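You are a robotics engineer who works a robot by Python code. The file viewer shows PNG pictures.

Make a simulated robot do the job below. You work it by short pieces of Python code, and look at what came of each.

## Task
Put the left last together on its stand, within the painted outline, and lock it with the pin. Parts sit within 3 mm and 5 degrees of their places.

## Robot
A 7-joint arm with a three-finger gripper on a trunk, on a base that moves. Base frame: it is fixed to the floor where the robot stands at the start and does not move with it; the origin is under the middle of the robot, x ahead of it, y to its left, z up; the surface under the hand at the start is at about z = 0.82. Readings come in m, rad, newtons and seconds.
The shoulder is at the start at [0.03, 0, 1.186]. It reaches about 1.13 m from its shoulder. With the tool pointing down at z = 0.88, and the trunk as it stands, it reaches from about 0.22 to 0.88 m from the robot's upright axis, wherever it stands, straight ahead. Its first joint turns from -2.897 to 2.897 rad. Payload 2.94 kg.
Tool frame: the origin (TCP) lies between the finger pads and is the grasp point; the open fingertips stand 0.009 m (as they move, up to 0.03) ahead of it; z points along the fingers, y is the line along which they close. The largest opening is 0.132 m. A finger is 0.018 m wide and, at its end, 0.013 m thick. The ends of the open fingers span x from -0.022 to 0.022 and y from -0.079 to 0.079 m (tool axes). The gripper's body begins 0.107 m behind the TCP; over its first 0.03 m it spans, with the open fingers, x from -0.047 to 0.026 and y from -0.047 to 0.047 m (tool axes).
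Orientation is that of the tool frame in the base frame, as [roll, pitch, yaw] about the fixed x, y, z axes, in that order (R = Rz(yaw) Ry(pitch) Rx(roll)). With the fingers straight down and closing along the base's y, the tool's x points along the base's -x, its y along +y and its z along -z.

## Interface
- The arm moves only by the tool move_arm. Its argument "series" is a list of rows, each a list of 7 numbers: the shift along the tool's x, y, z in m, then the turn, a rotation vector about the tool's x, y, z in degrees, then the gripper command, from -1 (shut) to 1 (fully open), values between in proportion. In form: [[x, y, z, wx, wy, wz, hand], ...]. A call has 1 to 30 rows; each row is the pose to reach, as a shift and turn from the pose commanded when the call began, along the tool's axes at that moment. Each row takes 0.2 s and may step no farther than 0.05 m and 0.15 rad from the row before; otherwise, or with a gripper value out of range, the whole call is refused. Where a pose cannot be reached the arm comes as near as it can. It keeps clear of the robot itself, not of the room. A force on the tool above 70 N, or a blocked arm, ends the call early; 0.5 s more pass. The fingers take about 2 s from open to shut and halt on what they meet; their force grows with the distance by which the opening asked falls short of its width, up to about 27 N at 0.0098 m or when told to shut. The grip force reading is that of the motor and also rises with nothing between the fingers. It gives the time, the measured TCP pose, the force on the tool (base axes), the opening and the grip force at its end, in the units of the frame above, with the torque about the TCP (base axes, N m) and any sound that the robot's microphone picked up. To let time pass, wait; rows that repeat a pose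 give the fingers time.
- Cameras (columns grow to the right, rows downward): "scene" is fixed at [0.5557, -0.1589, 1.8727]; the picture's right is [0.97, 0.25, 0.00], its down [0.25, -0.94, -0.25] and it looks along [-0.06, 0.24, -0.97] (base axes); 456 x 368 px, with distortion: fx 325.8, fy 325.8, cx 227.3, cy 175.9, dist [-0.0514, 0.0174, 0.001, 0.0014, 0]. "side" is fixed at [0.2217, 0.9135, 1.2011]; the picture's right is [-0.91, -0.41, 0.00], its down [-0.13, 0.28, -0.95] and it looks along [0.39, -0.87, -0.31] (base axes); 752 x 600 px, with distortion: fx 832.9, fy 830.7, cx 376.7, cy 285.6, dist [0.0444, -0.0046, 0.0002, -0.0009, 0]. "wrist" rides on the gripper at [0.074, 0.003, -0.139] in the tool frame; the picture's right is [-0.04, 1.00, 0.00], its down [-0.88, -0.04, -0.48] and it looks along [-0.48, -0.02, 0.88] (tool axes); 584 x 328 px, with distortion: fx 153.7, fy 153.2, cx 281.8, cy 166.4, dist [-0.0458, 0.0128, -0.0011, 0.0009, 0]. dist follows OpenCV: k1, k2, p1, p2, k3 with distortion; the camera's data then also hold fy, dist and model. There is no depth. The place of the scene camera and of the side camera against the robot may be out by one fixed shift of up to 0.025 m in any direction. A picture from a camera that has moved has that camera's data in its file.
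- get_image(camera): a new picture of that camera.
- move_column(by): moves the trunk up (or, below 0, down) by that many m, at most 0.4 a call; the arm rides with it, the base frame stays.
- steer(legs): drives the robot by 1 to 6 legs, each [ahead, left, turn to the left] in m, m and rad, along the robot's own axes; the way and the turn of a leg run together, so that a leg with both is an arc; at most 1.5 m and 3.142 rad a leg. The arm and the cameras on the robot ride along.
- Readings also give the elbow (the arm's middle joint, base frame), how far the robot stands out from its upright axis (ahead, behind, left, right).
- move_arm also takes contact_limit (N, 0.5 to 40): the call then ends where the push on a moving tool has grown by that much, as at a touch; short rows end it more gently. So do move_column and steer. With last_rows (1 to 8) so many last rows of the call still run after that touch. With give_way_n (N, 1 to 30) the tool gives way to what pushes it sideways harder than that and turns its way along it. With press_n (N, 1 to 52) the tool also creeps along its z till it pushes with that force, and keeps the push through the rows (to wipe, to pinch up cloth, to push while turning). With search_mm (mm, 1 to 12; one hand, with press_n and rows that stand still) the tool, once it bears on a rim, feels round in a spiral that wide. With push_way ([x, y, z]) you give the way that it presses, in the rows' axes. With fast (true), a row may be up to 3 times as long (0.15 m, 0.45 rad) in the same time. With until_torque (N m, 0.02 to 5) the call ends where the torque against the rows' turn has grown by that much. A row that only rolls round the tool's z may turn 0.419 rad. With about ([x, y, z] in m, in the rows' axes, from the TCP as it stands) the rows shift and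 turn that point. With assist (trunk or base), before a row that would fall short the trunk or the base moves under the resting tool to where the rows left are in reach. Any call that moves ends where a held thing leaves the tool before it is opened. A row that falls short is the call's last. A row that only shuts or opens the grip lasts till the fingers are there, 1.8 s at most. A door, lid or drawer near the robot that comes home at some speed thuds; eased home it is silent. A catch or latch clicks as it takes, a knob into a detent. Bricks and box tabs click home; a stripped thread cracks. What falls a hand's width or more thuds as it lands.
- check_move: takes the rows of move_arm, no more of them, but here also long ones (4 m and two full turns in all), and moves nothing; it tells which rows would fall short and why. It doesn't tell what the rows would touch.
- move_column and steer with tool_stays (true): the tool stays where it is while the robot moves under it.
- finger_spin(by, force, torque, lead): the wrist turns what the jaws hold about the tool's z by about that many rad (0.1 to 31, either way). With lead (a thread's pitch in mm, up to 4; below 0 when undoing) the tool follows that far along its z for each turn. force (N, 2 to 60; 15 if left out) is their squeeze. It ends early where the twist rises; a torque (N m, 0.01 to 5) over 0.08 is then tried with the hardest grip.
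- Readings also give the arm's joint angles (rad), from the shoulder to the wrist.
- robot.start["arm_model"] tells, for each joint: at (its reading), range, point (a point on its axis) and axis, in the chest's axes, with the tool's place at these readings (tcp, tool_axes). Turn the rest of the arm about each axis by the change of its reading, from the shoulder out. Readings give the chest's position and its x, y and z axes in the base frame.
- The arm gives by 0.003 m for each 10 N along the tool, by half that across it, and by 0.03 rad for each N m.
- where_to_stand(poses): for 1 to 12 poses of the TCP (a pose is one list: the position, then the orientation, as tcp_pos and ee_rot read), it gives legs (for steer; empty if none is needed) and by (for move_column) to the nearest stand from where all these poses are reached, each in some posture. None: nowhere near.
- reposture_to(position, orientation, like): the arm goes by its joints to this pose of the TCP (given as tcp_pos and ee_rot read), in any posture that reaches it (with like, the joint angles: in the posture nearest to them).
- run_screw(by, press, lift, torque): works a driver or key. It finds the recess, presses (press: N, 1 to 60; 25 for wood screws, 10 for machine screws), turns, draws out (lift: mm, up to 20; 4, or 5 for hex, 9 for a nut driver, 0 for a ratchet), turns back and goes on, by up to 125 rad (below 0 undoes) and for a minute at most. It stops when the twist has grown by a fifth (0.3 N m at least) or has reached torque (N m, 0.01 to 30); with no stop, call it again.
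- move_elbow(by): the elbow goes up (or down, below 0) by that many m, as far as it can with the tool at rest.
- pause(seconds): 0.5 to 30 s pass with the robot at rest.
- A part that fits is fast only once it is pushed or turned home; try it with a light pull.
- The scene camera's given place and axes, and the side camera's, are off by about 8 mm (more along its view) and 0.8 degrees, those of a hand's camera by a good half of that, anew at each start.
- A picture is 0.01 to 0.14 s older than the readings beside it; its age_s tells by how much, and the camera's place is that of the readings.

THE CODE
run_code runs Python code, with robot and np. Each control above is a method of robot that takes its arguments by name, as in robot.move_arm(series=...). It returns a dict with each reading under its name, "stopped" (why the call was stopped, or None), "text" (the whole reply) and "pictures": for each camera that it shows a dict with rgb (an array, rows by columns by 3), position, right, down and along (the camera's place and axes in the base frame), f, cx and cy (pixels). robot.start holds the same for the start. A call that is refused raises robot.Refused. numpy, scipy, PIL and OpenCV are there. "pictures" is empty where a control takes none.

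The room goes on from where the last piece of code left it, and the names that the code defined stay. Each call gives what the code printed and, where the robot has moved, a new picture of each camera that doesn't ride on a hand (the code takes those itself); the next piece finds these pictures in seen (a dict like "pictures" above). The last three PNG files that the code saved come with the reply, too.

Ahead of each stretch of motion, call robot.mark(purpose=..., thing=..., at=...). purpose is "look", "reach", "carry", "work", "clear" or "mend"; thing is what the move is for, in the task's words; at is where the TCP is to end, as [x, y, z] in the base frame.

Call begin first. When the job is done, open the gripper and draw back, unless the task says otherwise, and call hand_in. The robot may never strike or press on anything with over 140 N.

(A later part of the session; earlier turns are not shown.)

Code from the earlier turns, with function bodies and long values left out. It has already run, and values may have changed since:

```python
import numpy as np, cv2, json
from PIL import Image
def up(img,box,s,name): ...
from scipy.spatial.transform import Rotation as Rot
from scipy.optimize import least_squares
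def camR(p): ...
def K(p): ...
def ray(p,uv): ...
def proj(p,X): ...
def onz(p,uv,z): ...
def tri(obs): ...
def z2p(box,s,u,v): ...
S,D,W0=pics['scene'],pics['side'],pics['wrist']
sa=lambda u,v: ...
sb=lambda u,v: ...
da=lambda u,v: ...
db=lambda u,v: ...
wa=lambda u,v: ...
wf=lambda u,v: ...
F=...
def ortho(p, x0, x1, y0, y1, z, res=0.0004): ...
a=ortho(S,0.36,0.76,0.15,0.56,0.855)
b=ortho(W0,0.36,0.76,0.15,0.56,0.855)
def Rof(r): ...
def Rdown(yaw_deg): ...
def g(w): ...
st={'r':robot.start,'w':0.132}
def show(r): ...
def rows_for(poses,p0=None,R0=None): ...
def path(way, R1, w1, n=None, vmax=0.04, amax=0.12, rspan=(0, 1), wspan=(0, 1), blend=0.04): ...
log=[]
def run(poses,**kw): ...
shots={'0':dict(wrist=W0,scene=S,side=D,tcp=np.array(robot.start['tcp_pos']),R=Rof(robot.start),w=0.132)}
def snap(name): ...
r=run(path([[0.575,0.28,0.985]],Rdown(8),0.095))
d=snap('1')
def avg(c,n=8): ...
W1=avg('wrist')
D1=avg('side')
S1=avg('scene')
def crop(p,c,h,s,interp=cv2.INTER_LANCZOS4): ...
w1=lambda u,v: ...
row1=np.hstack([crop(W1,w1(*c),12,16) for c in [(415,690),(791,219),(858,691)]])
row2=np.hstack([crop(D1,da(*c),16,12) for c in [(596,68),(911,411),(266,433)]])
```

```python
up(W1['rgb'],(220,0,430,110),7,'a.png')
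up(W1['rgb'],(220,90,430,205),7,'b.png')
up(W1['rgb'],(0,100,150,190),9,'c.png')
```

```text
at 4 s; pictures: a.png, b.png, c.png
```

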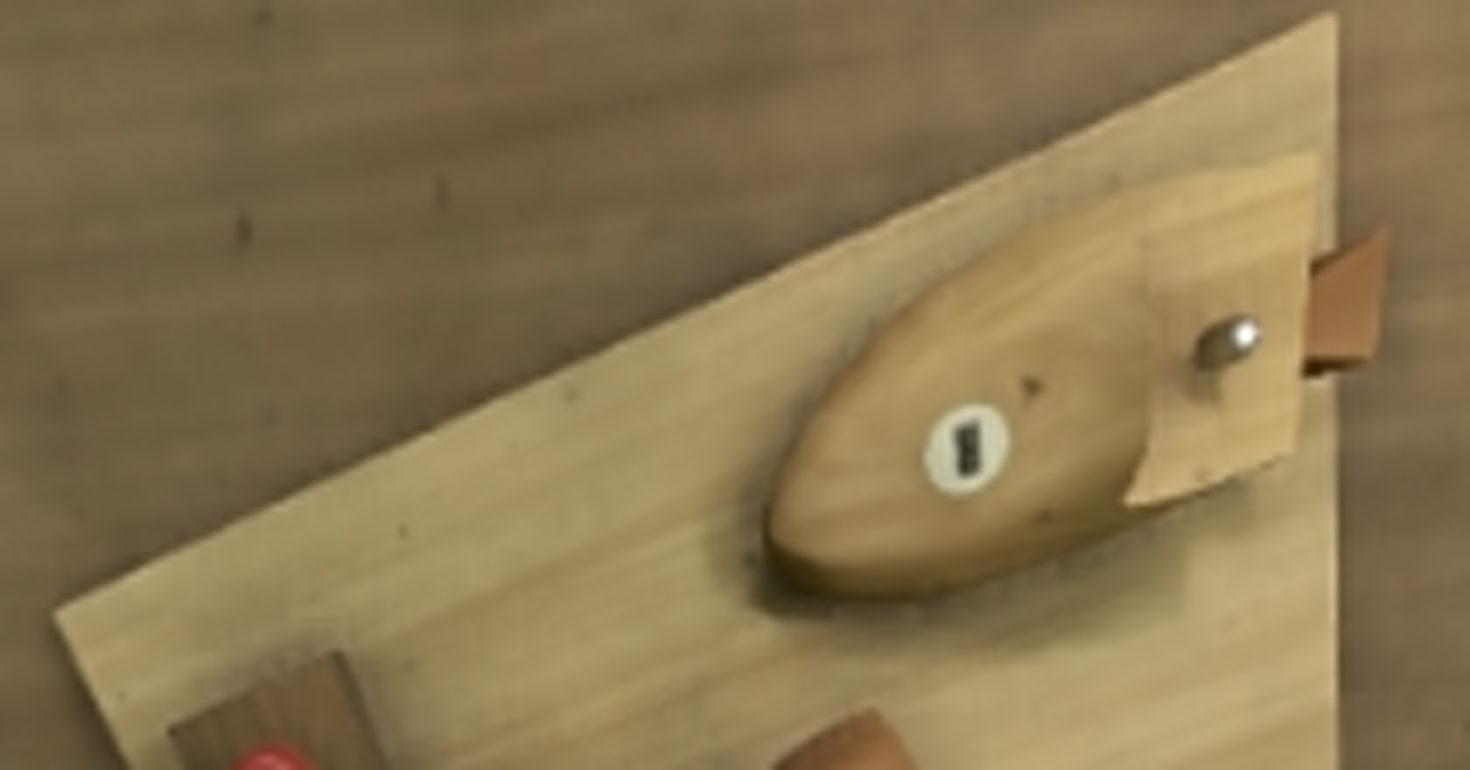

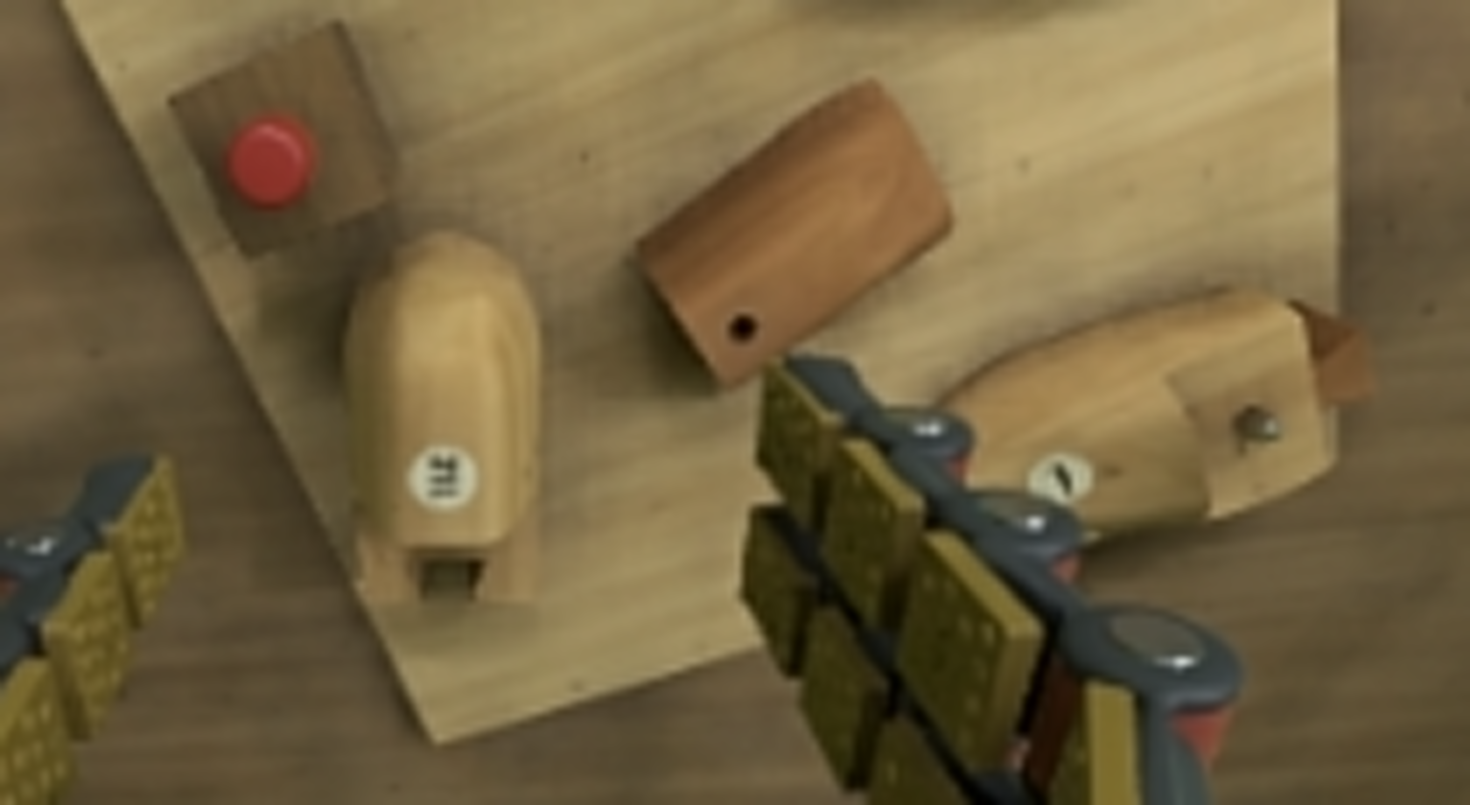

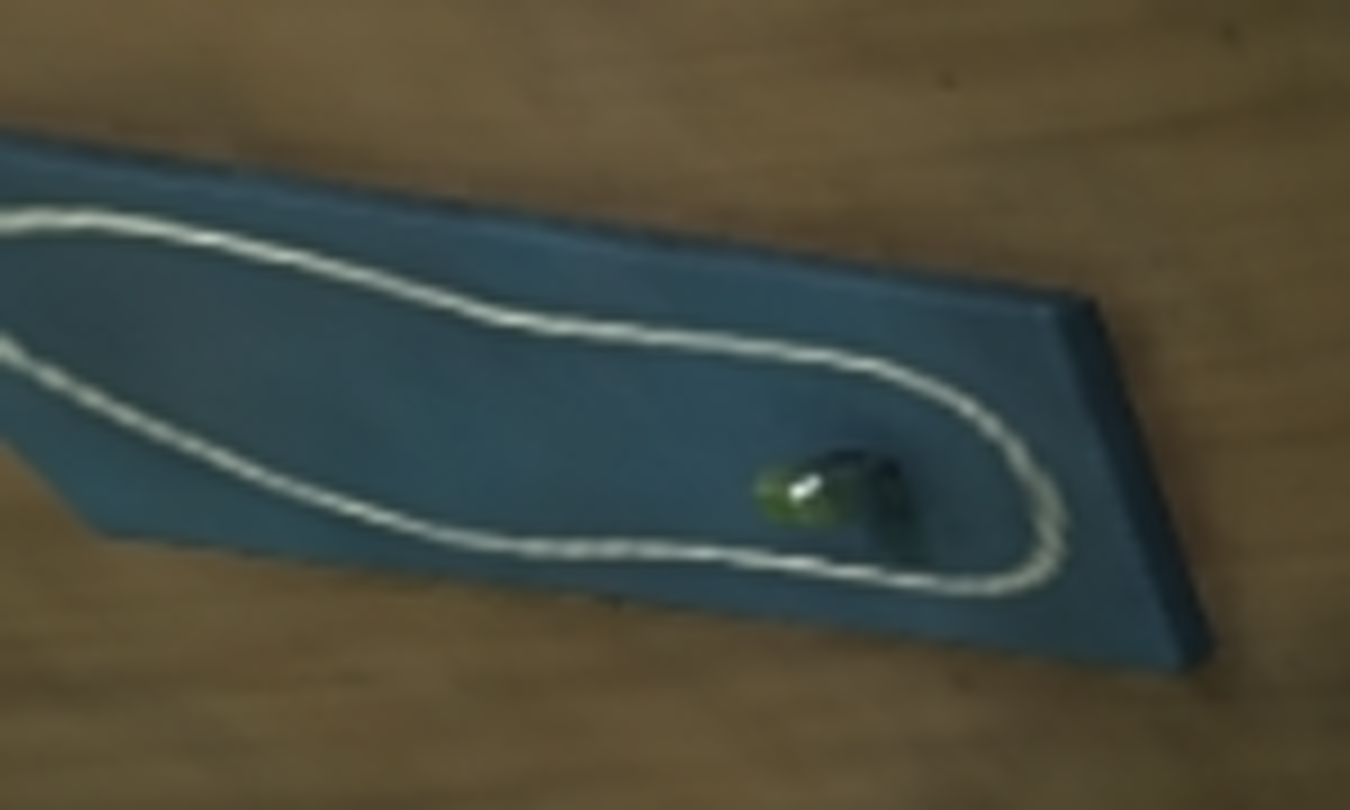

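```python
w1a=lambda u,v:z2p((220,0),7,u,v)
w1b=lambda u,v:z2p((220,90),7,u,v)
w1c=lambda u,v:z2p((0,100),9,u,v)
OBS={k:{('W0' if c=='W' else c):uv for c,uv in v.items()} for k,v in F.items()}
del OBS['spindle']
OBS['b_near_r']['W1']=w1a(54,612)
OBS['b_near_l']['W1']=w1a(1336,11)
OBS['b_far_r']['W1']=w1b(437,745)
OBS['pin']['W1']=w1b(270,163)
OBS['heel_lab']['W1']=w1b(443,478)
OBS['inst_hole']['W1']=w1b(743,327)
OBS['fA_lab']['W1']=w1a(967,448)
OBS['fB_lab']['W1']=w1b(1061,479)
del OBS['fA_dow'],OBS['fB_dow']
OBS['st_hn']['W1']=w1c(1050,312)
OBS['st_hf']['W1']=w1c(1180,672)
OBS['st_tf']['W1']=w1c(100,533)
OBS['pb1']=dict(W1=w1b(168,100),D=da(905,104))
OBS['pb2']=dict(W1=w1b(338,20),D=da(915,152))
OBS['pb3']=dict(W1=w1b(250,258),D=da(785,108))
OBS['b_near_l']['S']=np.array([0,0.])
uv=proj(S1,[0.36+30*0.0004,0.56-352*0.0004,0.85]); OBS['b_near_l']['S']=uv
OBS['tenA1']=dict(W1=w1a(1388,228),D=da(971,576))
OBS['tenA2']=dict(W1=w1a(1373,358),D=da(878,576))
PLANE={'b_near_r':'b','b_far_r':'b','b_near_l':'b','st_hn':'s','st_hf':'s','st_tn':'s','st_tf':'s'}
RAW={'S':S1,'D':D1,'W0':W0,'W1':W1}
def corr(p,dt,dr):
    # dt, dr in the camera's own axes
    q=dict(p); R=camR(p); q['position']=p['position']+R.T@dt
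    R2=Rot.from_rotvec(dr).as_matrix().T@R
    q['right'],q['down'],q['along']=R2; return q
def cams_from(x,names):
    o={}; k=21
    for n in names:
        if n=='S': c=corr(RAW[n],x[6:9],x[9:12]); c['position']=c['position']+x[18:21]
        elif n=='D': c=corr(RAW[n],x[12:15],x[15:18]); c['position']=c['position']+x[18:21]
        else: c=corr(RAW[n],x[0:3]+x[k:k+3],x[3:6]+x[k+3:k+6]); k+=6
        o[n]=c
    return o
EXTRA=[]
def bundle(verbose=True,sig=0.35):
    global CAM,PT,XB,ZP
    names=list(RAW); nw=len(names)-2; nc=21+6*nw
    keys=[k for k in OBS if len(OBS[k])>=2]
    planes=['t','b','s']
    C0=cams_from(np.zeros(nc),names) if 'CAM' not in globals() else {n:CAM.get(n,corr(RAW[n],XB[:3],XB[3:6])) for n in names}
    X0=np.array([tri([(C0[c],uv) for c,uv in OBS[k].items()])[0] for k in keys])
    x0=np.r_[np.zeros(nc),[0.82,0.83,0.835],X0.ravel()]
    pri=np.r_[[.003,.003,.004],[.005]*3,[.005,.005,.008],[.009]*3,[.005,.005,.008],[.009]*3,[.012]*3,([.0003]*3+[.0008]*3)*nw]
    idx={n:([i for i,k in enumerate(keys) if n in OBS[k]],np.array([OBS[k][n] for k in keys if n in OBS[k]])) for n in names}
    pl=[(i,planes.index(PLANE[k])) for i,k in enumerate(keys) if k in PLANE]
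    def f(x):
        Cc=cams_from(x,names); Z=x[nc:nc+3]; X=x[nc+3:].reshape(-1,3)
        r=[x[:nc]/pri,(Z-[0.82,0.83,0.835])/0.02]
        for n in names:
            ii,uv=idx[n]
            if len(ii): r.append(((proj(Cc[n],X[ii])-uv)/(sig*(1.5 if n=='D' else 1))).ravel())
        r.append(np.array([(X[i,2]-Z[j])/0.0002 for i,j in pl]))
        for e in EXTRA: r.append(e(Cc,Z,x))
        return np.concatenate(r)
    s=least_squares(f,x0,loss='soft_l1',f_scale=2.0,x_scale=0.001)
    XB=s.x; CAM=cams_from(s.x,names); ZP=dict(zip(planes,s.x[nc:nc+3])); PT=dict(zip(keys,s.x[nc+3:].reshape(-1,3)))
    sd=np.sqrt(np.diag(np.linalg.pinv(s.jac.T@s.jac)))
    print('cost',s.cost,'wrist',XB[:3],np.degrees(XB[3:6]),'sd',sd[:3],np.degrees(sd[3:6]))
    print('scene',XB[6:9],np.degrees(XB[9:12]),'side',XB[12:15],np.degrees(XB[15:18]),'shift',XB[18:21],ZP,sd[nc:nc+3])
    if verbose:
        for k in keys: print(k,PT[k],{c:tuple(np.round(proj(CAM[c],PT[k])-uv,1).tolist()) for c,uv in OBS[k].items()})
bundle()
```

```text
cost 15.51787151436755 wrist [ 0.0003 -0.0011 -0.0023] [-0.2779  0.0052 -0.2787] sd [0.0028 0.0028 0.0038] [0.1511 0.1277 0.1907]
scene [ 0.0002 -0.0012  0.0022] [ 0.612  -0.0444 -0.1483] side [-0.0012  0.0008  0.0039] [-0.061   0.3127  0.5669] shift [ 0.0087  0.0046 -0.0108] {'t': np.float64(0.8199999999999994), 'b': np.float64(0.831265903909733), 's': np.float64(0.8342003128317974)} [0.02   0.004  0.0041]
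b_near_r [0.5102 0.1789 0.8312] {'S': (-0.2, -0.1), 'D': (-0.1, -0.9), 'W0': (-0.1, 0.1), 'W1': (0.2, -0.1)}
b_far_r [0.7394 0.2974 0.8313] {'S': (-0.1, 0.1), 'D': (-0.0, 0.2), 'W0': (-0.1, 0.1), 'W1': (0.0, 0.0)}
b_near_l [0.3738 0.4423 0.8313] {'D': (-0.0, 0.2), 'W0': (0.0, 0.1), 'W1': (-0.1, -0.1), 'S': (0.0, 0.1)}
pin [0.5377 0.2423 0.8962] {'S': (0.0, 0.1), 'D': (0.3, 0.1), 'W0': (0.5, 0.2), 'W1': (-0.1, 0.1)}
heel_lab [0.6049 0.2855 0.8975] {'S': (0.3, 0.1), 'D': (0.0, -0.1), 'W0': (0.1, -0.0), 'W1': (0.0, -0.1)}
inst_hole [0.5711 0.358  0.8652] {'S': (-0.2, 0.1), 'D': (0.1, 0.1), 'W0': (-0.0, -0.0), 'W1': (0.1, 0.2)}
fA_lab [0.4581 0.3813 0.8594] {'S': (-0.2, -0.1), 'D': (-0.1, -0.0), 'W0': (0.1, -0.2), 'W1': (-0.1, 0.1)}
fB_lab [0.6051 0.4574 0.8604] {'S': (0.3, -0.2), 'D': (0.1, 0.0), 'W1': (-0.1, -0.0)}
st_hn [ 0.6162 -0.0546  0.8342] {'S': (-0.1, 0.1), 'D': (-0.2, 0.2), 'W1': (0.0, -0.1)}
st_hf [ 0.7131 -0.0608  0.8341] {'S': (0.1, -0.2), 'D': (0.2, -0.8), 'W1': (0.1, 0.0)}
st_tn [ 0.601  -0.2945  0.8342] {'S': (0.2, -0.4), 'D': (0.3, 0.1), 'W0': (-0.5, 0.4)}
st_tf [ 0.699  -0.302   0.8343] {'S': (-0.1, 0.3), 'D': (-0.2, 0.6), 'W0': (0.2, -0.2), 'W1': (0.0, 0.1)}
pb1 [0.5302 0.2155 0.8704] {'W1': (-0.1, -0.2), 'D': (-0.4, -0.0)}
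pb2 [0.5105 0.2529 0.8717] {'W1': (0.0, 0.1), 'D': (0.1, 0.0)}
pb3 [0.5643 0.2349 0.8709] {'W1': (-0.0, -0.1), 'D': (-0.1, -0.0)}
tenA1 [0.4142 0.4501 0.8625] {'W1': (-0.0, -0.1), 'D': (-0.1, 0.0)}
tenA2 [0.434  0.458  0.8622] {'W1': (0.0, 0.0), 'D': (0.0, 0.0)}
at 4 s; pictures: none, as the robot has not moved
```

```python
up(D1['rgb'],(210,325,410,430),7,'a.png')
up(D1['rgb'],(235,120,375,305),6,'b.png')
def grid(im,x0,y1,res,step=0.01):
    im=im.copy();h,w=im.shape[:2]
    for x in np.arange(np.ceil(x0/step)*step,x0+w*res,step):
        u=int(round((x-x0)/res)); cv2.line(im,(u,0),(u,8),(255,255,255),1); 
        if round(x/step)%2==0: cv2.putText(im,'%.0f'%(x*1000),(u-14,22),0,0.45,(255,255,255),1)
        for y in np.arange(np.floor(y1/step)*step,y1-h*res,-step):
            cv2.circle(im,(u,int(round((y1-y)/res))),1,(0,255,255),-1)
    for y in np.arange(np.floor(y1/step)*step,y1-h*res,-step):
        v=int(round((y1-y)/res))
        if round(y/step)%2==0: cv2.putText(im,'%.0f'%(y*1000),(2,v+5),0,0.45,(255,255,255),1)
    return im
def og(p,x0,x1,y0,y1,z,res=0.0002): return grid(ortho(p,x0,x1,y0,y1,z,res),x0,y1,res)
Image.fromarray(og(CAM['W1'],0.49,0.69,0.2,0.41,0.85)).save('c.png')
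```

```text
at 4 s; pictures: a.png, b.png, c.png
```

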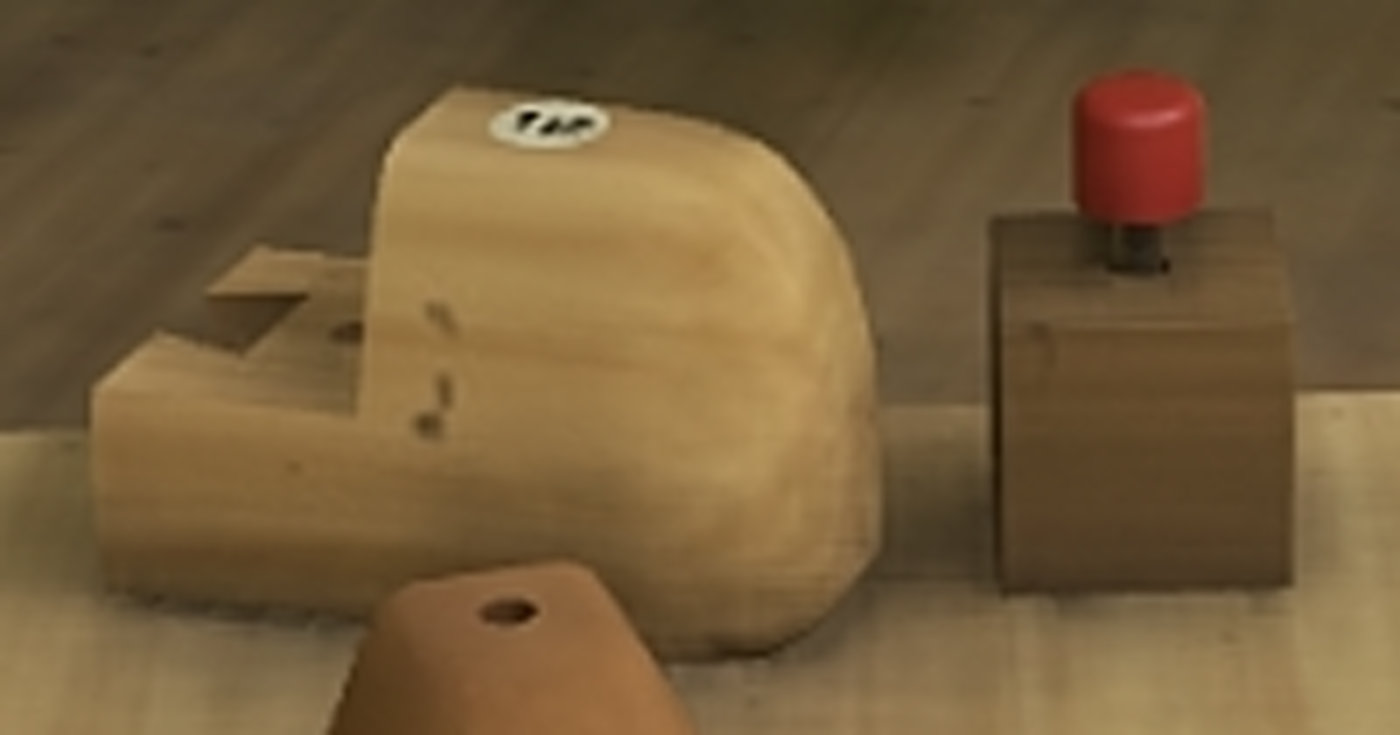

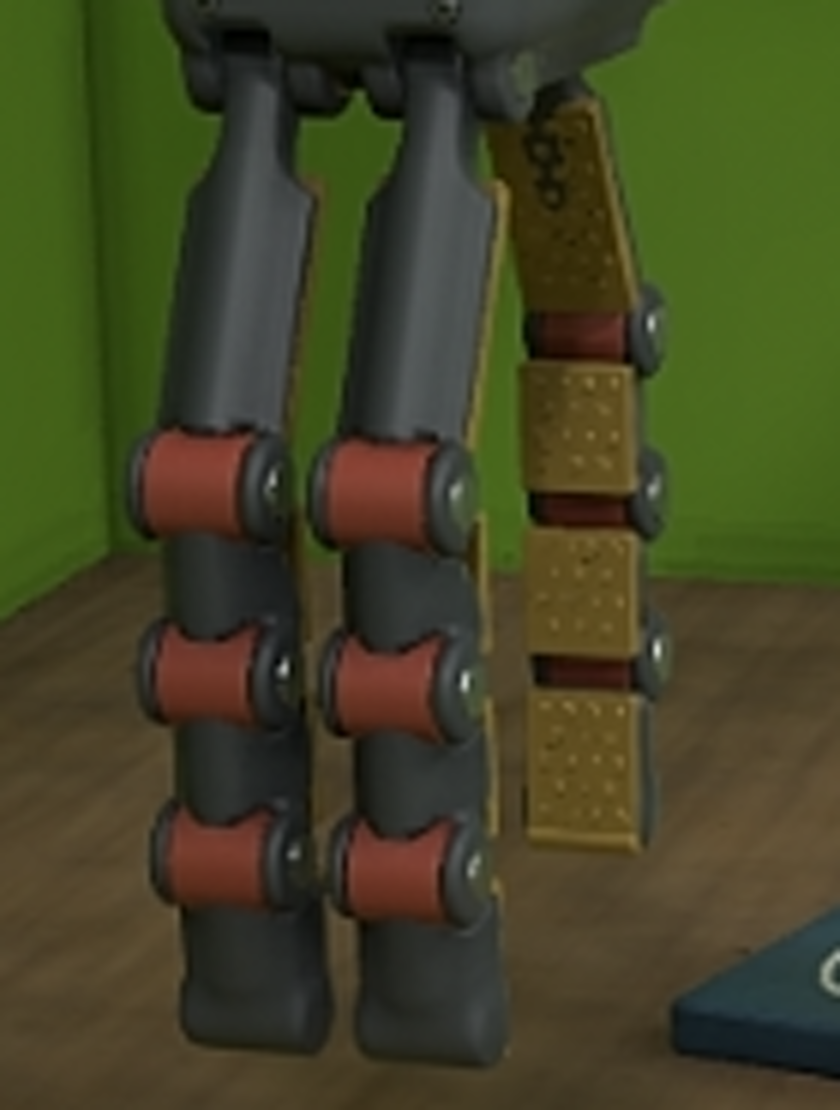

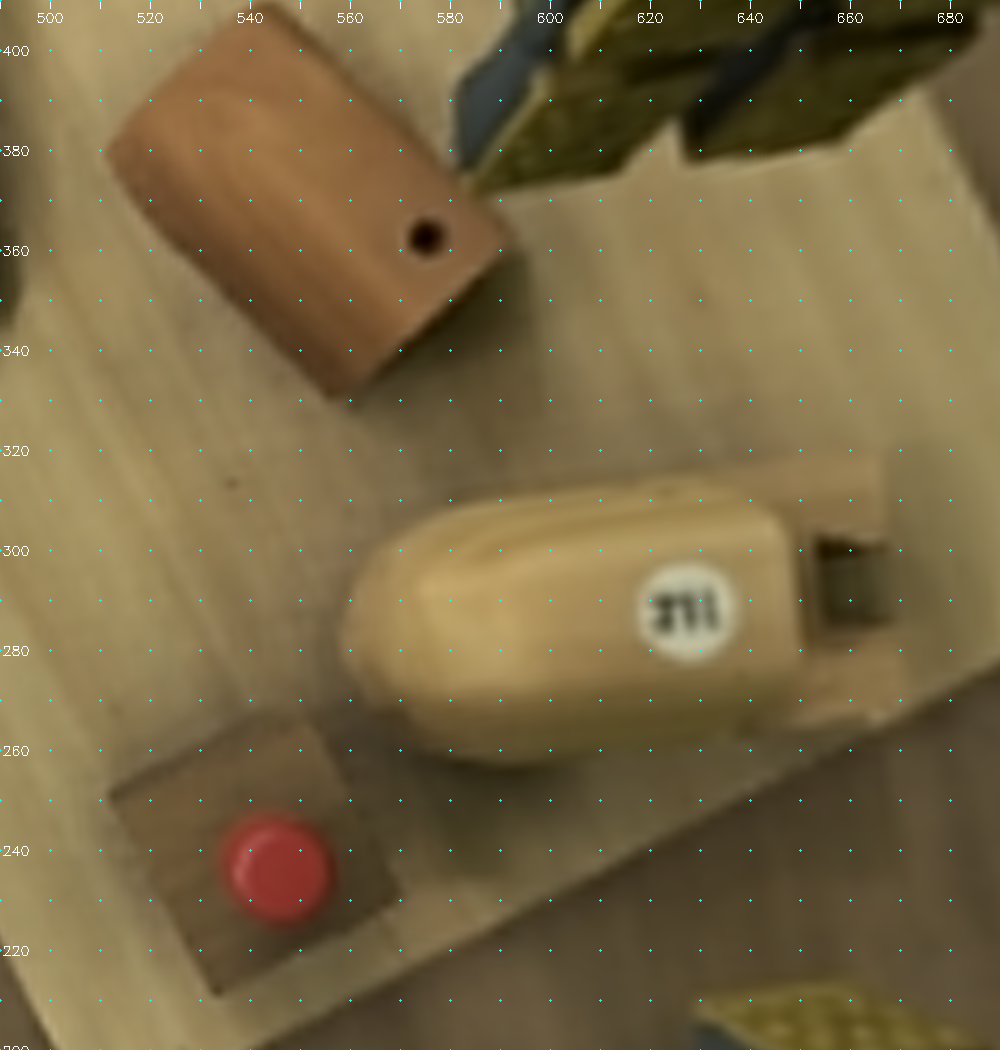

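```python
dh=lambda u,v:z2p((210,325),7,u,v)
df=lambda u,v:z2p((235,120),6,u,v)
Dc,Wc=CAM['D'],CAM['W1']
for n,a,b in [('front +y',dh(92,390),w1b(535,603)),('front -y',dh(262,245),w1b(365,603)),('mouth +y',dh(160,332),w1b(472,601)),('mouth -y',dh(205,296),w1b(420,601)),('back +y',dh(243,356),w1b(486,560)),('back -y',dh(307,296),w1b(408,560))]:
    print(n,*tri([(Dc,a),(Wc,b)]),onz(Dc,a,0.8623),onz(Wc,b,0.8623))
print('hole',onz(Dc,dh(352,332),0.8623),'step',onz(Dc,dh(358,415),0.8623))
sh=shots['1']
tl=lambda X,sh:(np.array(X)-sh['tcp'])@sh['R']
for n,a,b in [('single +x',df(640,852),w1b(165,457)),('single -x',df(528,848),w1b(187,545))]:
    X,e=tri([(Dc,a),(Wc,b)]); print(n,tl(X,sh),e)
def ony_tool(p,uv,sh,y,ax=1):
    o=tl(p['position'],sh); d=ray(p,uv)@sh['R']; return o+d*(y-o[ax])/d[ax]
for b in [(165,457),(187,545)]: print(ony_tool(Wc,w1b(*b),sh,-0.0477))
for b in [(765,370),(757,462),(752,508),(742,590)]: print(ony_tool(Wc,w1b(*b),sh,0.0477))
for b in [(640,852),(528,848)]: print('side',ony_tool(Dc,df(*b),sh,-0.0477))
print(tl(Wc['position'],sh))
up(W1['rgb'],(215,140,265,205),16,'a.png')
up(W1['rgb'],(315,130,375,210),13,'b.png')
```

```text
front +y [0.6586 0.3178 0.8627] [array([-0.,  0.]), array([-0.,  0.])] [0.6591 0.3171 0.8623] [0.6588 0.3179 0.8623]
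front -y [0.6629 0.2689 0.8639] [array([-0.1, -0. ]), array([-0., -0.])] [0.6649 0.2657 0.8623] [0.6639 0.2688 0.8623]
mouth +y [0.6595 0.2996 0.8635] [array([0.1, 0.1]), array([0. , 0.1])] [0.6614 0.2973 0.8623] [0.66   0.2996 0.8623]
mouth -y [0.6619 0.2847 0.8624] [array([0.2, 0.2]), array([0. , 0.2])] [0.6624 0.2843 0.8623] [0.6616 0.2847 0.8623]
back +y [0.6452 0.3018 0.8635] [array([-0.2, -0.1]), array([-0. , -0.1])] [0.6464 0.2997 0.8623] [0.646  0.302  0.8623]
back -y [0.6483 0.2801 0.8628] [array([0.2, 0.1]), array([0. , 0.1])] [0.6493 0.2788 0.8623] [0.6483 0.28   0.8623]
hole [0.637  0.2871 0.8623] step [0.6219 0.3102 0.8623]
single +x [ 0.0051 -0.043   0.0203] [array([-0.6, -0.2]), array([-0.1, -0.5])]
single -x [-0.0125 -0.0419  0.0208] [array([0.1, 0.1]), array([0. , 0.1])]
[-0.0027 -0.0477  0.0366]
[-0.0235 -0.0477  0.0412]
[0.0234 0.0477 0.0005]
[ 0.0099  0.0477 -0.0007]
[ 0.0026  0.0477 -0.0008]
[-0.0116  0.0477 -0.0007]
side [ 0.0041 -0.0477  0.022 ]
side [-0.0148 -0.0477  0.0226]
[ 0.0757  0.0041 -0.1404]
at 4 s; pictures: a.png, b.png
```

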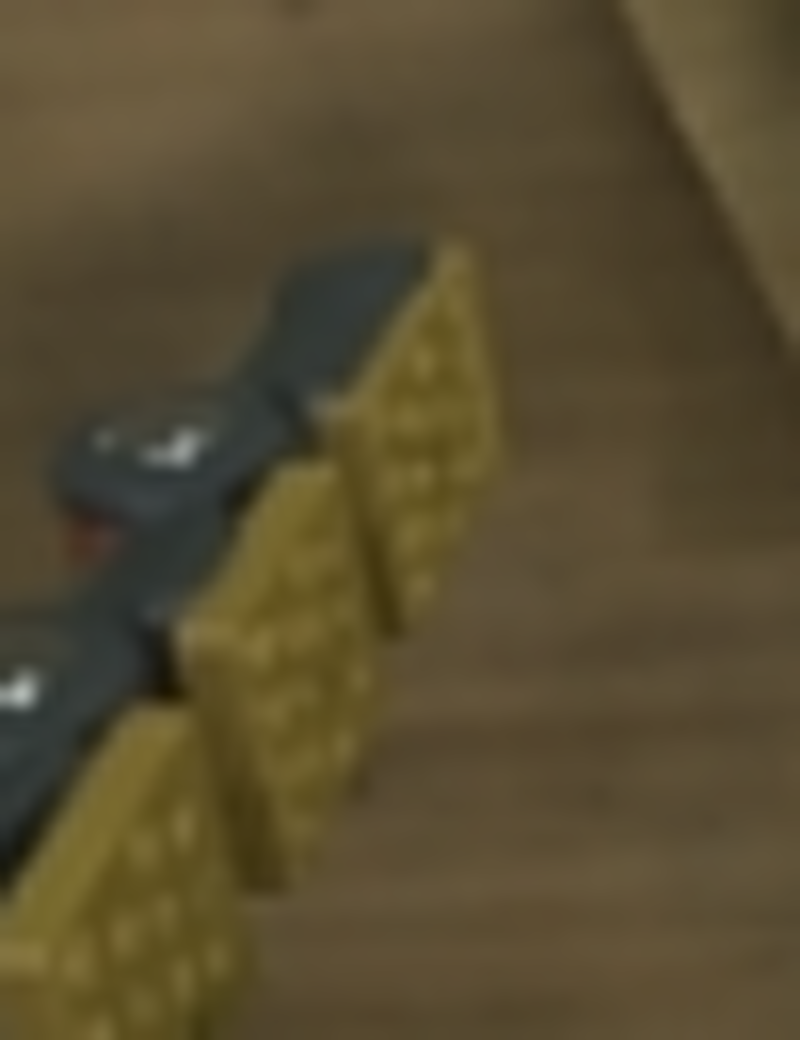

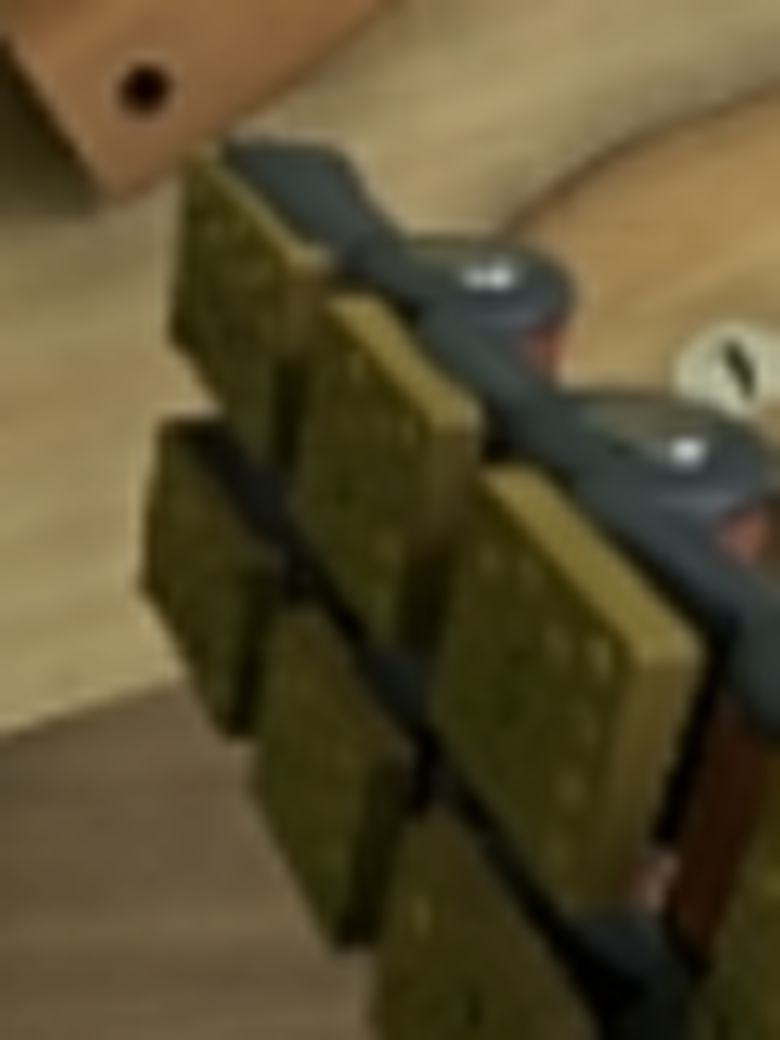

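```python
fa=lambda u,v:z2p((215,140),16,u,v); fb=lambda u,v:z2p((315,130),13,u,v)
FING=[('1',[('W1',-1,0,1,fa(465,243)),('W1',-1,0,-1,fa(503,465)),('W1',1,1,1,fb(183,153)),('W1',1,1,-1,fb(168,330)),('W1',1,-1,1,fb(160,423)),('W1',1,-1,-1,fb(140,578)),('D',-1,0,1,df(636,850)),('D',-1,0,-1,df(528,846))])]
def fing_res(Cc,Z,x,verbose=False):
    out=[]
    for name,ob in FING:
        sh=shots[name]
        def rr(zt):
            return np.concatenate([proj(Cc[c],sh['tcp']+sh['R']@np.array([f*0.013+e*0.0085,s*sh['w']/2,zt]))-uv for c,s,f,e,uv in ob])
        r0=rr(0.02);J=(rr(0.021)-r0)/0.001;dz=-(J@r0)/(J@J);r=rr(0.02+dz)
        if verbose: print(name,'ztip',0.02+dz,np.round(r,1))
        out.append(r/0.5)
    return np.concatenate(out)
EXTRA[:]=[fing_res]
OBS['h_f+']=dict(D=dh(92,390),W1=w1b(535,603));OBS['h_m+']=dict(D=dh(160,332),W1=w1b(472,601));OBS['h_m-']=dict(D=dh(205,296),W1=w1b(420,601))
OBS['h_b+']=dict(D=dh(243,356),W1=w1b(486,560));OBS['h_b-']=dict(D=dh(307,296),W1=w1b(408,560));OBS['h_f-']=dict(D=dh(262,245),W1=w1b(365,603))
bundle(); fing_res(CAM,None,None,True)
print(tl(CAM['W1']['position'],shots['1']))
Image.fromarray(og(CAM['W1'],0.49,0.69,0.2,0.41,ZP['b']+0.016)).save('c.png')
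```

```text
cost 22.487260089922316 wrist [-0.0052 -0.0038 -0.0045] [-0.3523 -0.1034 -0.1341] sd [0.0006 0.0021 0.0037] [0.1308 0.1156 0.1492]
scene [-0.0009 -0.0014  0.0024] [ 0.5338 -0.0939  0.0384] side [-0.0018  0.0003  0.0065] [-0.0532  0.4914  0.5941] shift [ 0.0071  0.0005 -0.0097] {'t': np.float64(0.8199999999999997), 'b': np.float64(0.8326210197028392), 's': np.float64(0.8356296006334)} [0.02   0.0043 0.0044]
b_near_r [0.5072 0.1729 0.8325] {'S': (-0.1, -0.1), 'D': (-0.1, -0.8), 'W0': (-0.0, 0.1), 'W1': (0.2, -0.1)}
b_far_r [0.7365 0.2905 0.8326] {'S': (-0.1, 0.1), 'D': (-0.1, 0.2), 'W0': (-0.1, 0.1), 'W1': (0.0, -0.0)}
b_near_l [0.3719 0.4362 0.8327] {'D': (-0.1, 0.2), 'W0': (-0.0, 0.2), 'W1': (-0.1, -0.2), 'S': (0.1, 0.2)}
pin [0.5349 0.2363 0.8975] {'S': (-0.0, 0.1), 'D': (0.3, 0.1), 'W0': (0.5, 0.3), 'W1': (-0.1, 0.1)}
heel_lab [0.602  0.2791 0.8988] {'S': (0.2, 0.1), 'D': (0.0, -0.1), 'W0': (0.1, -0.0), 'W1': (0.0, -0.1)}
inst_hole [0.5686 0.3516 0.8665] {'S': (-0.2, 0.0), 'D': (0.1, 0.1), 'W0': (-0.0, 0.0), 'W1': (0.1, 0.2)}
fA_lab [0.4558 0.3751 0.8608] {'S': (-0.2, -0.1), 'D': (-0.1, -0.0), 'W0': (0.1, -0.1), 'W1': (-0.1, 0.1)}
fB_lab [0.6029 0.4507 0.8617] {'S': (0.3, -0.2), 'D': (0.1, 0.0), 'W1': (-0.1, -0.0)}
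st_hn [ 0.6124 -0.0606  0.8357] {'S': (-0.1, 0.1), 'D': (-0.2, 0.2), 'W1': (-0.0, -0.0)}
st_hf [ 0.7092 -0.0671  0.8356] {'S': (0.1, -0.2), 'D': (0.2, -0.8), 'W1': (0.1, -0.0)}
st_tn [ 0.5965 -0.3005  0.8356] {'S': (0.2, -0.3), 'D': (0.3, 0.1), 'W0': (-0.5, 0.4)}
st_tf [ 0.6944 -0.3083  0.8357] {'S': (-0.2, 0.3), 'D': (-0.2, 0.6), 'W0': (0.2, -0.3), 'W1': (-0.0, 0.1)}
pb1 [0.5273 0.2095 0.8718] {'W1': (-0.1, -0.2), 'D': (-0.4, -0.0)}
pb2 [0.5077 0.2469 0.8732] {'W1': (0.0, 0.1), 'D': (0.1, 0.0)}
pb3 [0.5614 0.2288 0.8723] {'W1': (-0.0, -0.1), 'D': (-0.1, -0.0)}
tenA1 [0.4123 0.4438 0.8638] {'W1': (-0.0, -0.1), 'D': (-0.1, 0.0)}
tenA2 [0.432  0.4517 0.8635] {'W1': (0.0, 0.0), 'D': (0.0, 0.0)}
h_f+ [0.6557 0.3112 0.8641] {'D': (-0.0, -0.0), 'W1': (-0.0, -0.0)}
h_m+ [0.6567 0.2931 0.8649] {'D': (0.1, 0.1), 'W1': (0.0, 0.1)}
h_m- [0.659  0.2782 0.8638] {'D': (0.2, 0.1), 'W1': (0.0, 0.2)}
h_b+ [0.6423 0.2953 0.8648] {'D': (-0.1, -0.1), 'W1': (-0.0, -0.1)}
h_b- [0.6454 0.2736 0.8643] {'D': (0.1, 0.1), 'W1': (0.0, 0.1)}
h_f- [0.6599 0.2623 0.8653] {'D': (-0.0, -0.0), 'W1': (-0.0, -0.0)}
1 ztip 0.01880023588722791 [ 0.2  0.2  0.1 -0.8  0.2 -0.4 -0.2  0.2 -0.3 -0.  -0.2  0.4 -0.6  0.1  0.4 -0.4]
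[ 0.0794 -0.0013 -0.1411]
at 4 s; pictures: c.png
```

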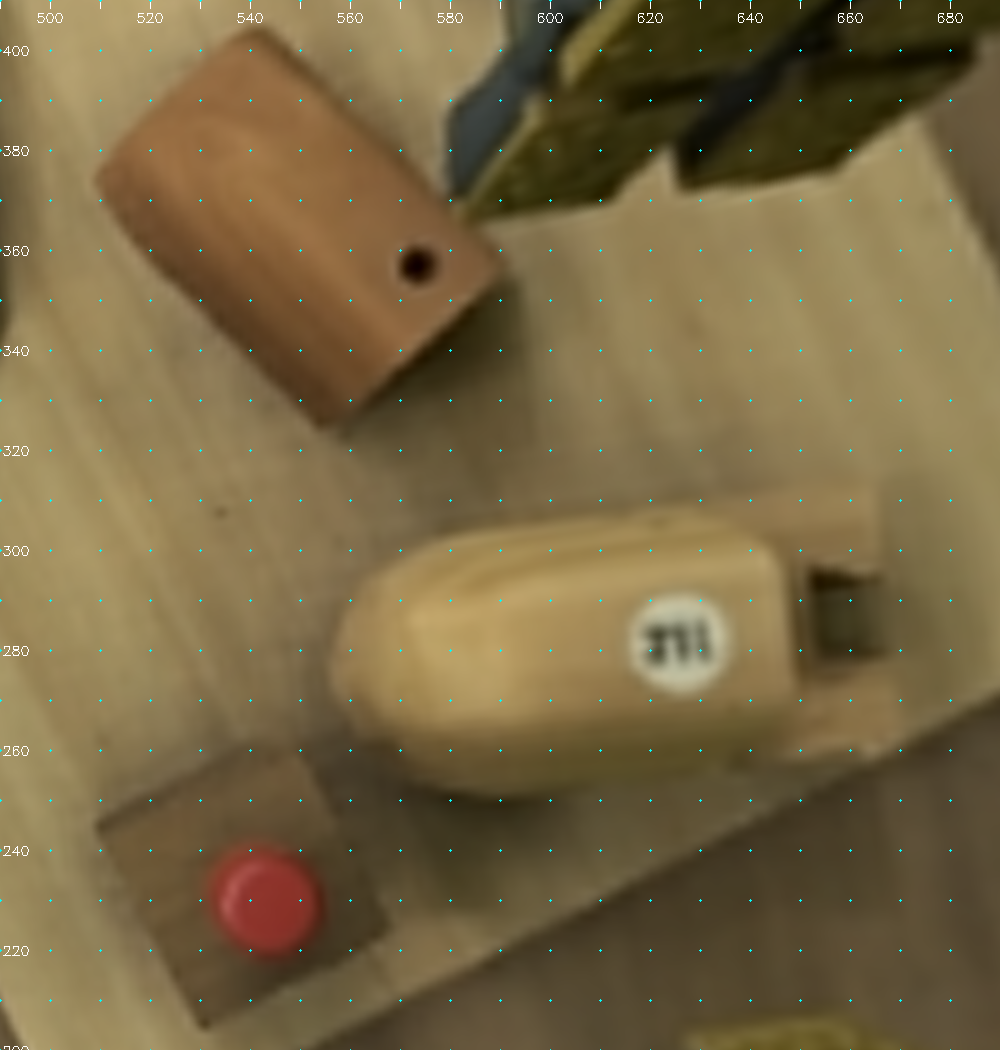

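```python
robot.mark(purpose='reach',thing='heel part of the last',at=[0.603,0.2795,0.868])
r=run(path([[0.603,0.2795,0.94],[0.603,0.2795,0.868]],Rdown(7),0.074,vmax=0.022,rspan=(0,0.5),wspan=(0,0.5),blend=0.02))
def snap(name,n=6):
    d={c:avg(c,n) for c in ['wrist','side','scene']}
    d.update(tcp=np.array(st['r']['tcp_pos']),R=Rof(st['r']),w=st['r']['width']); shots[name]=d
    return d
def avg(c,n=8):
    a=[robot.get_image(camera=c)['pictures'][c] for _ in range(n if c=='wrist' else 2)]
    p=dict(a[-1]); p['rgb']=np.mean([x['rgb'].astype(float) for x in a],0).round().astype(np.uint8)
    return p
d=snap('2')
up(d['wrist']['rgb'],(0,0,584,328),2.5,'a.png')
up(d['side']['rgb'],(180,260,430,480),4,'b.png')
```

```text
t 6.2 tcp [0.605  0.2795 0.8691] yaw 7.37 zaxis [-0.0011  0.0005 -1.    ] F [-0.7, -0.3, -0.2] T [-0.01, -0.01, 0.03] w 0.0743 gf 0.1 stopped None
at 6 s; pictures: scene, side, a.png, b.png
```

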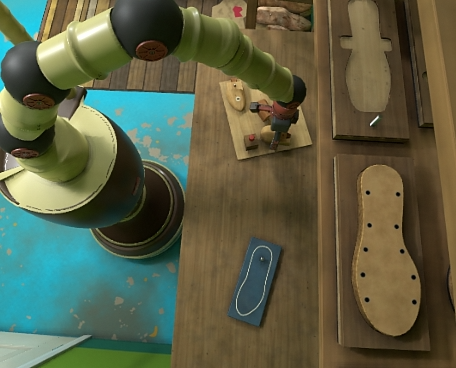

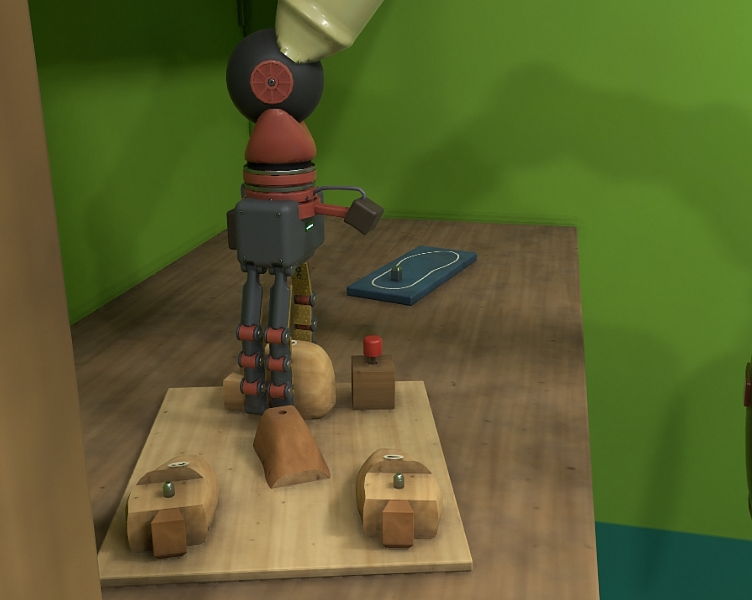

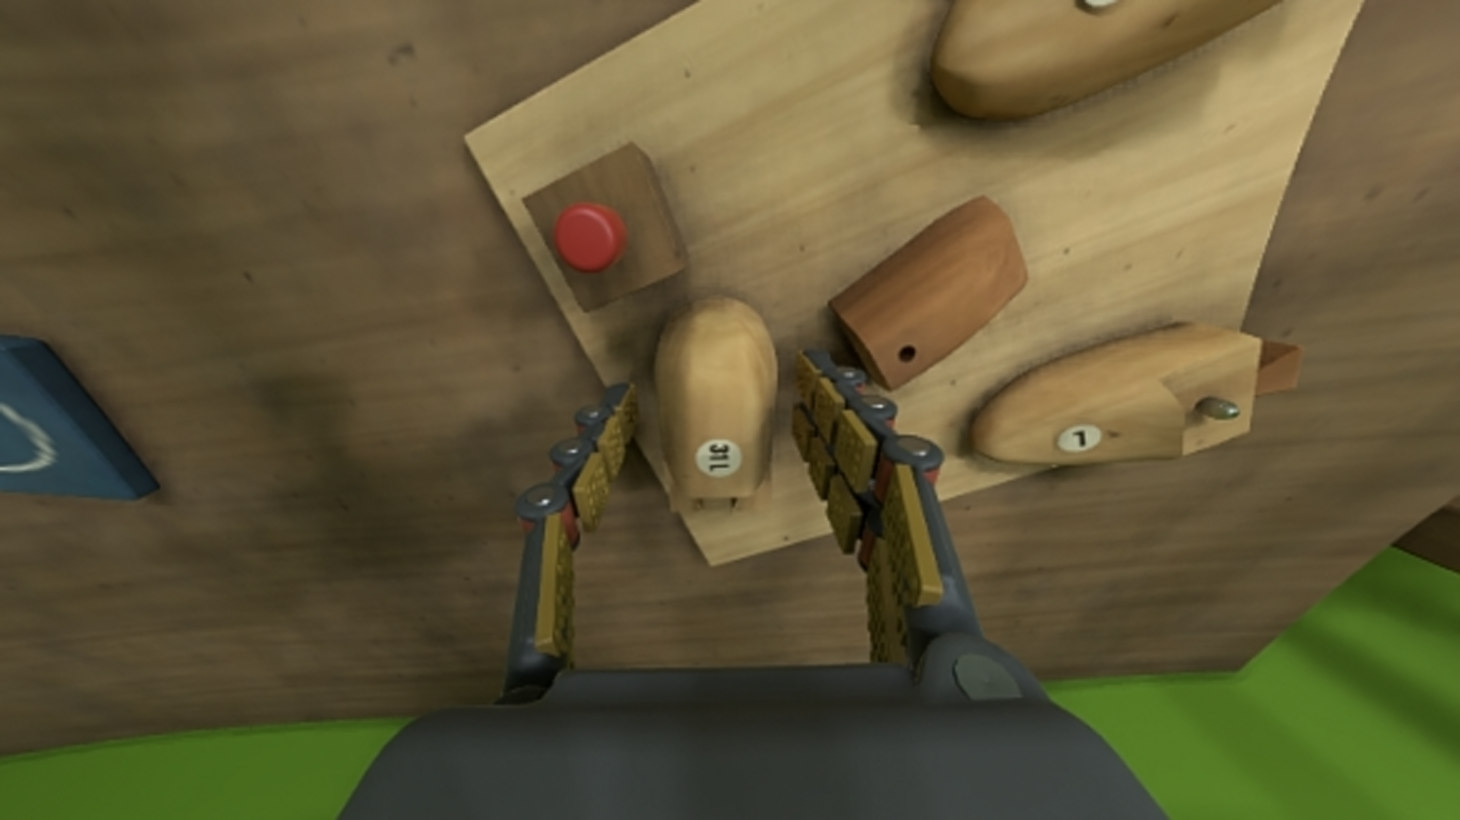

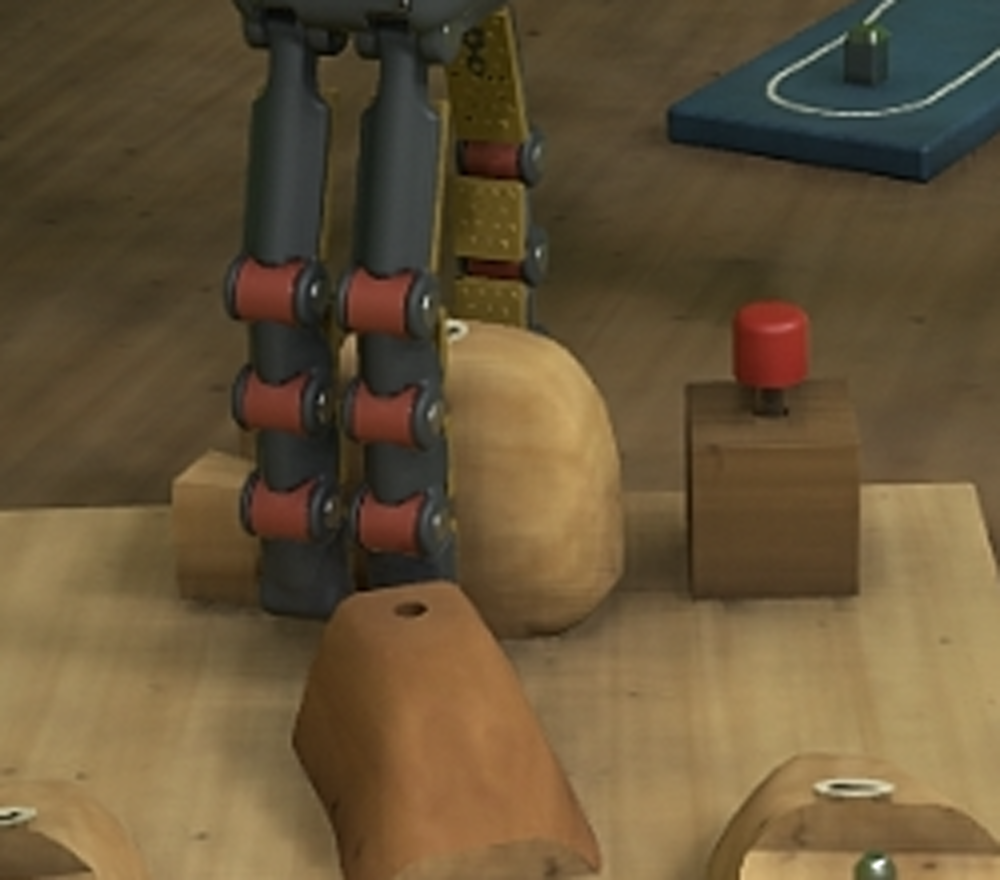

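```python
W2=shots['2']['wrist']
up(W2['rgb'],(175,40,345,235),6,'a.png')
up(W2['rgb'],(310,60,530,200),7,'b.png')
up(W2['rgb'],(230,130,350,215),12,'c.png')
```

```text
at 6 s; pictures: a.png, b.png, c.png
```

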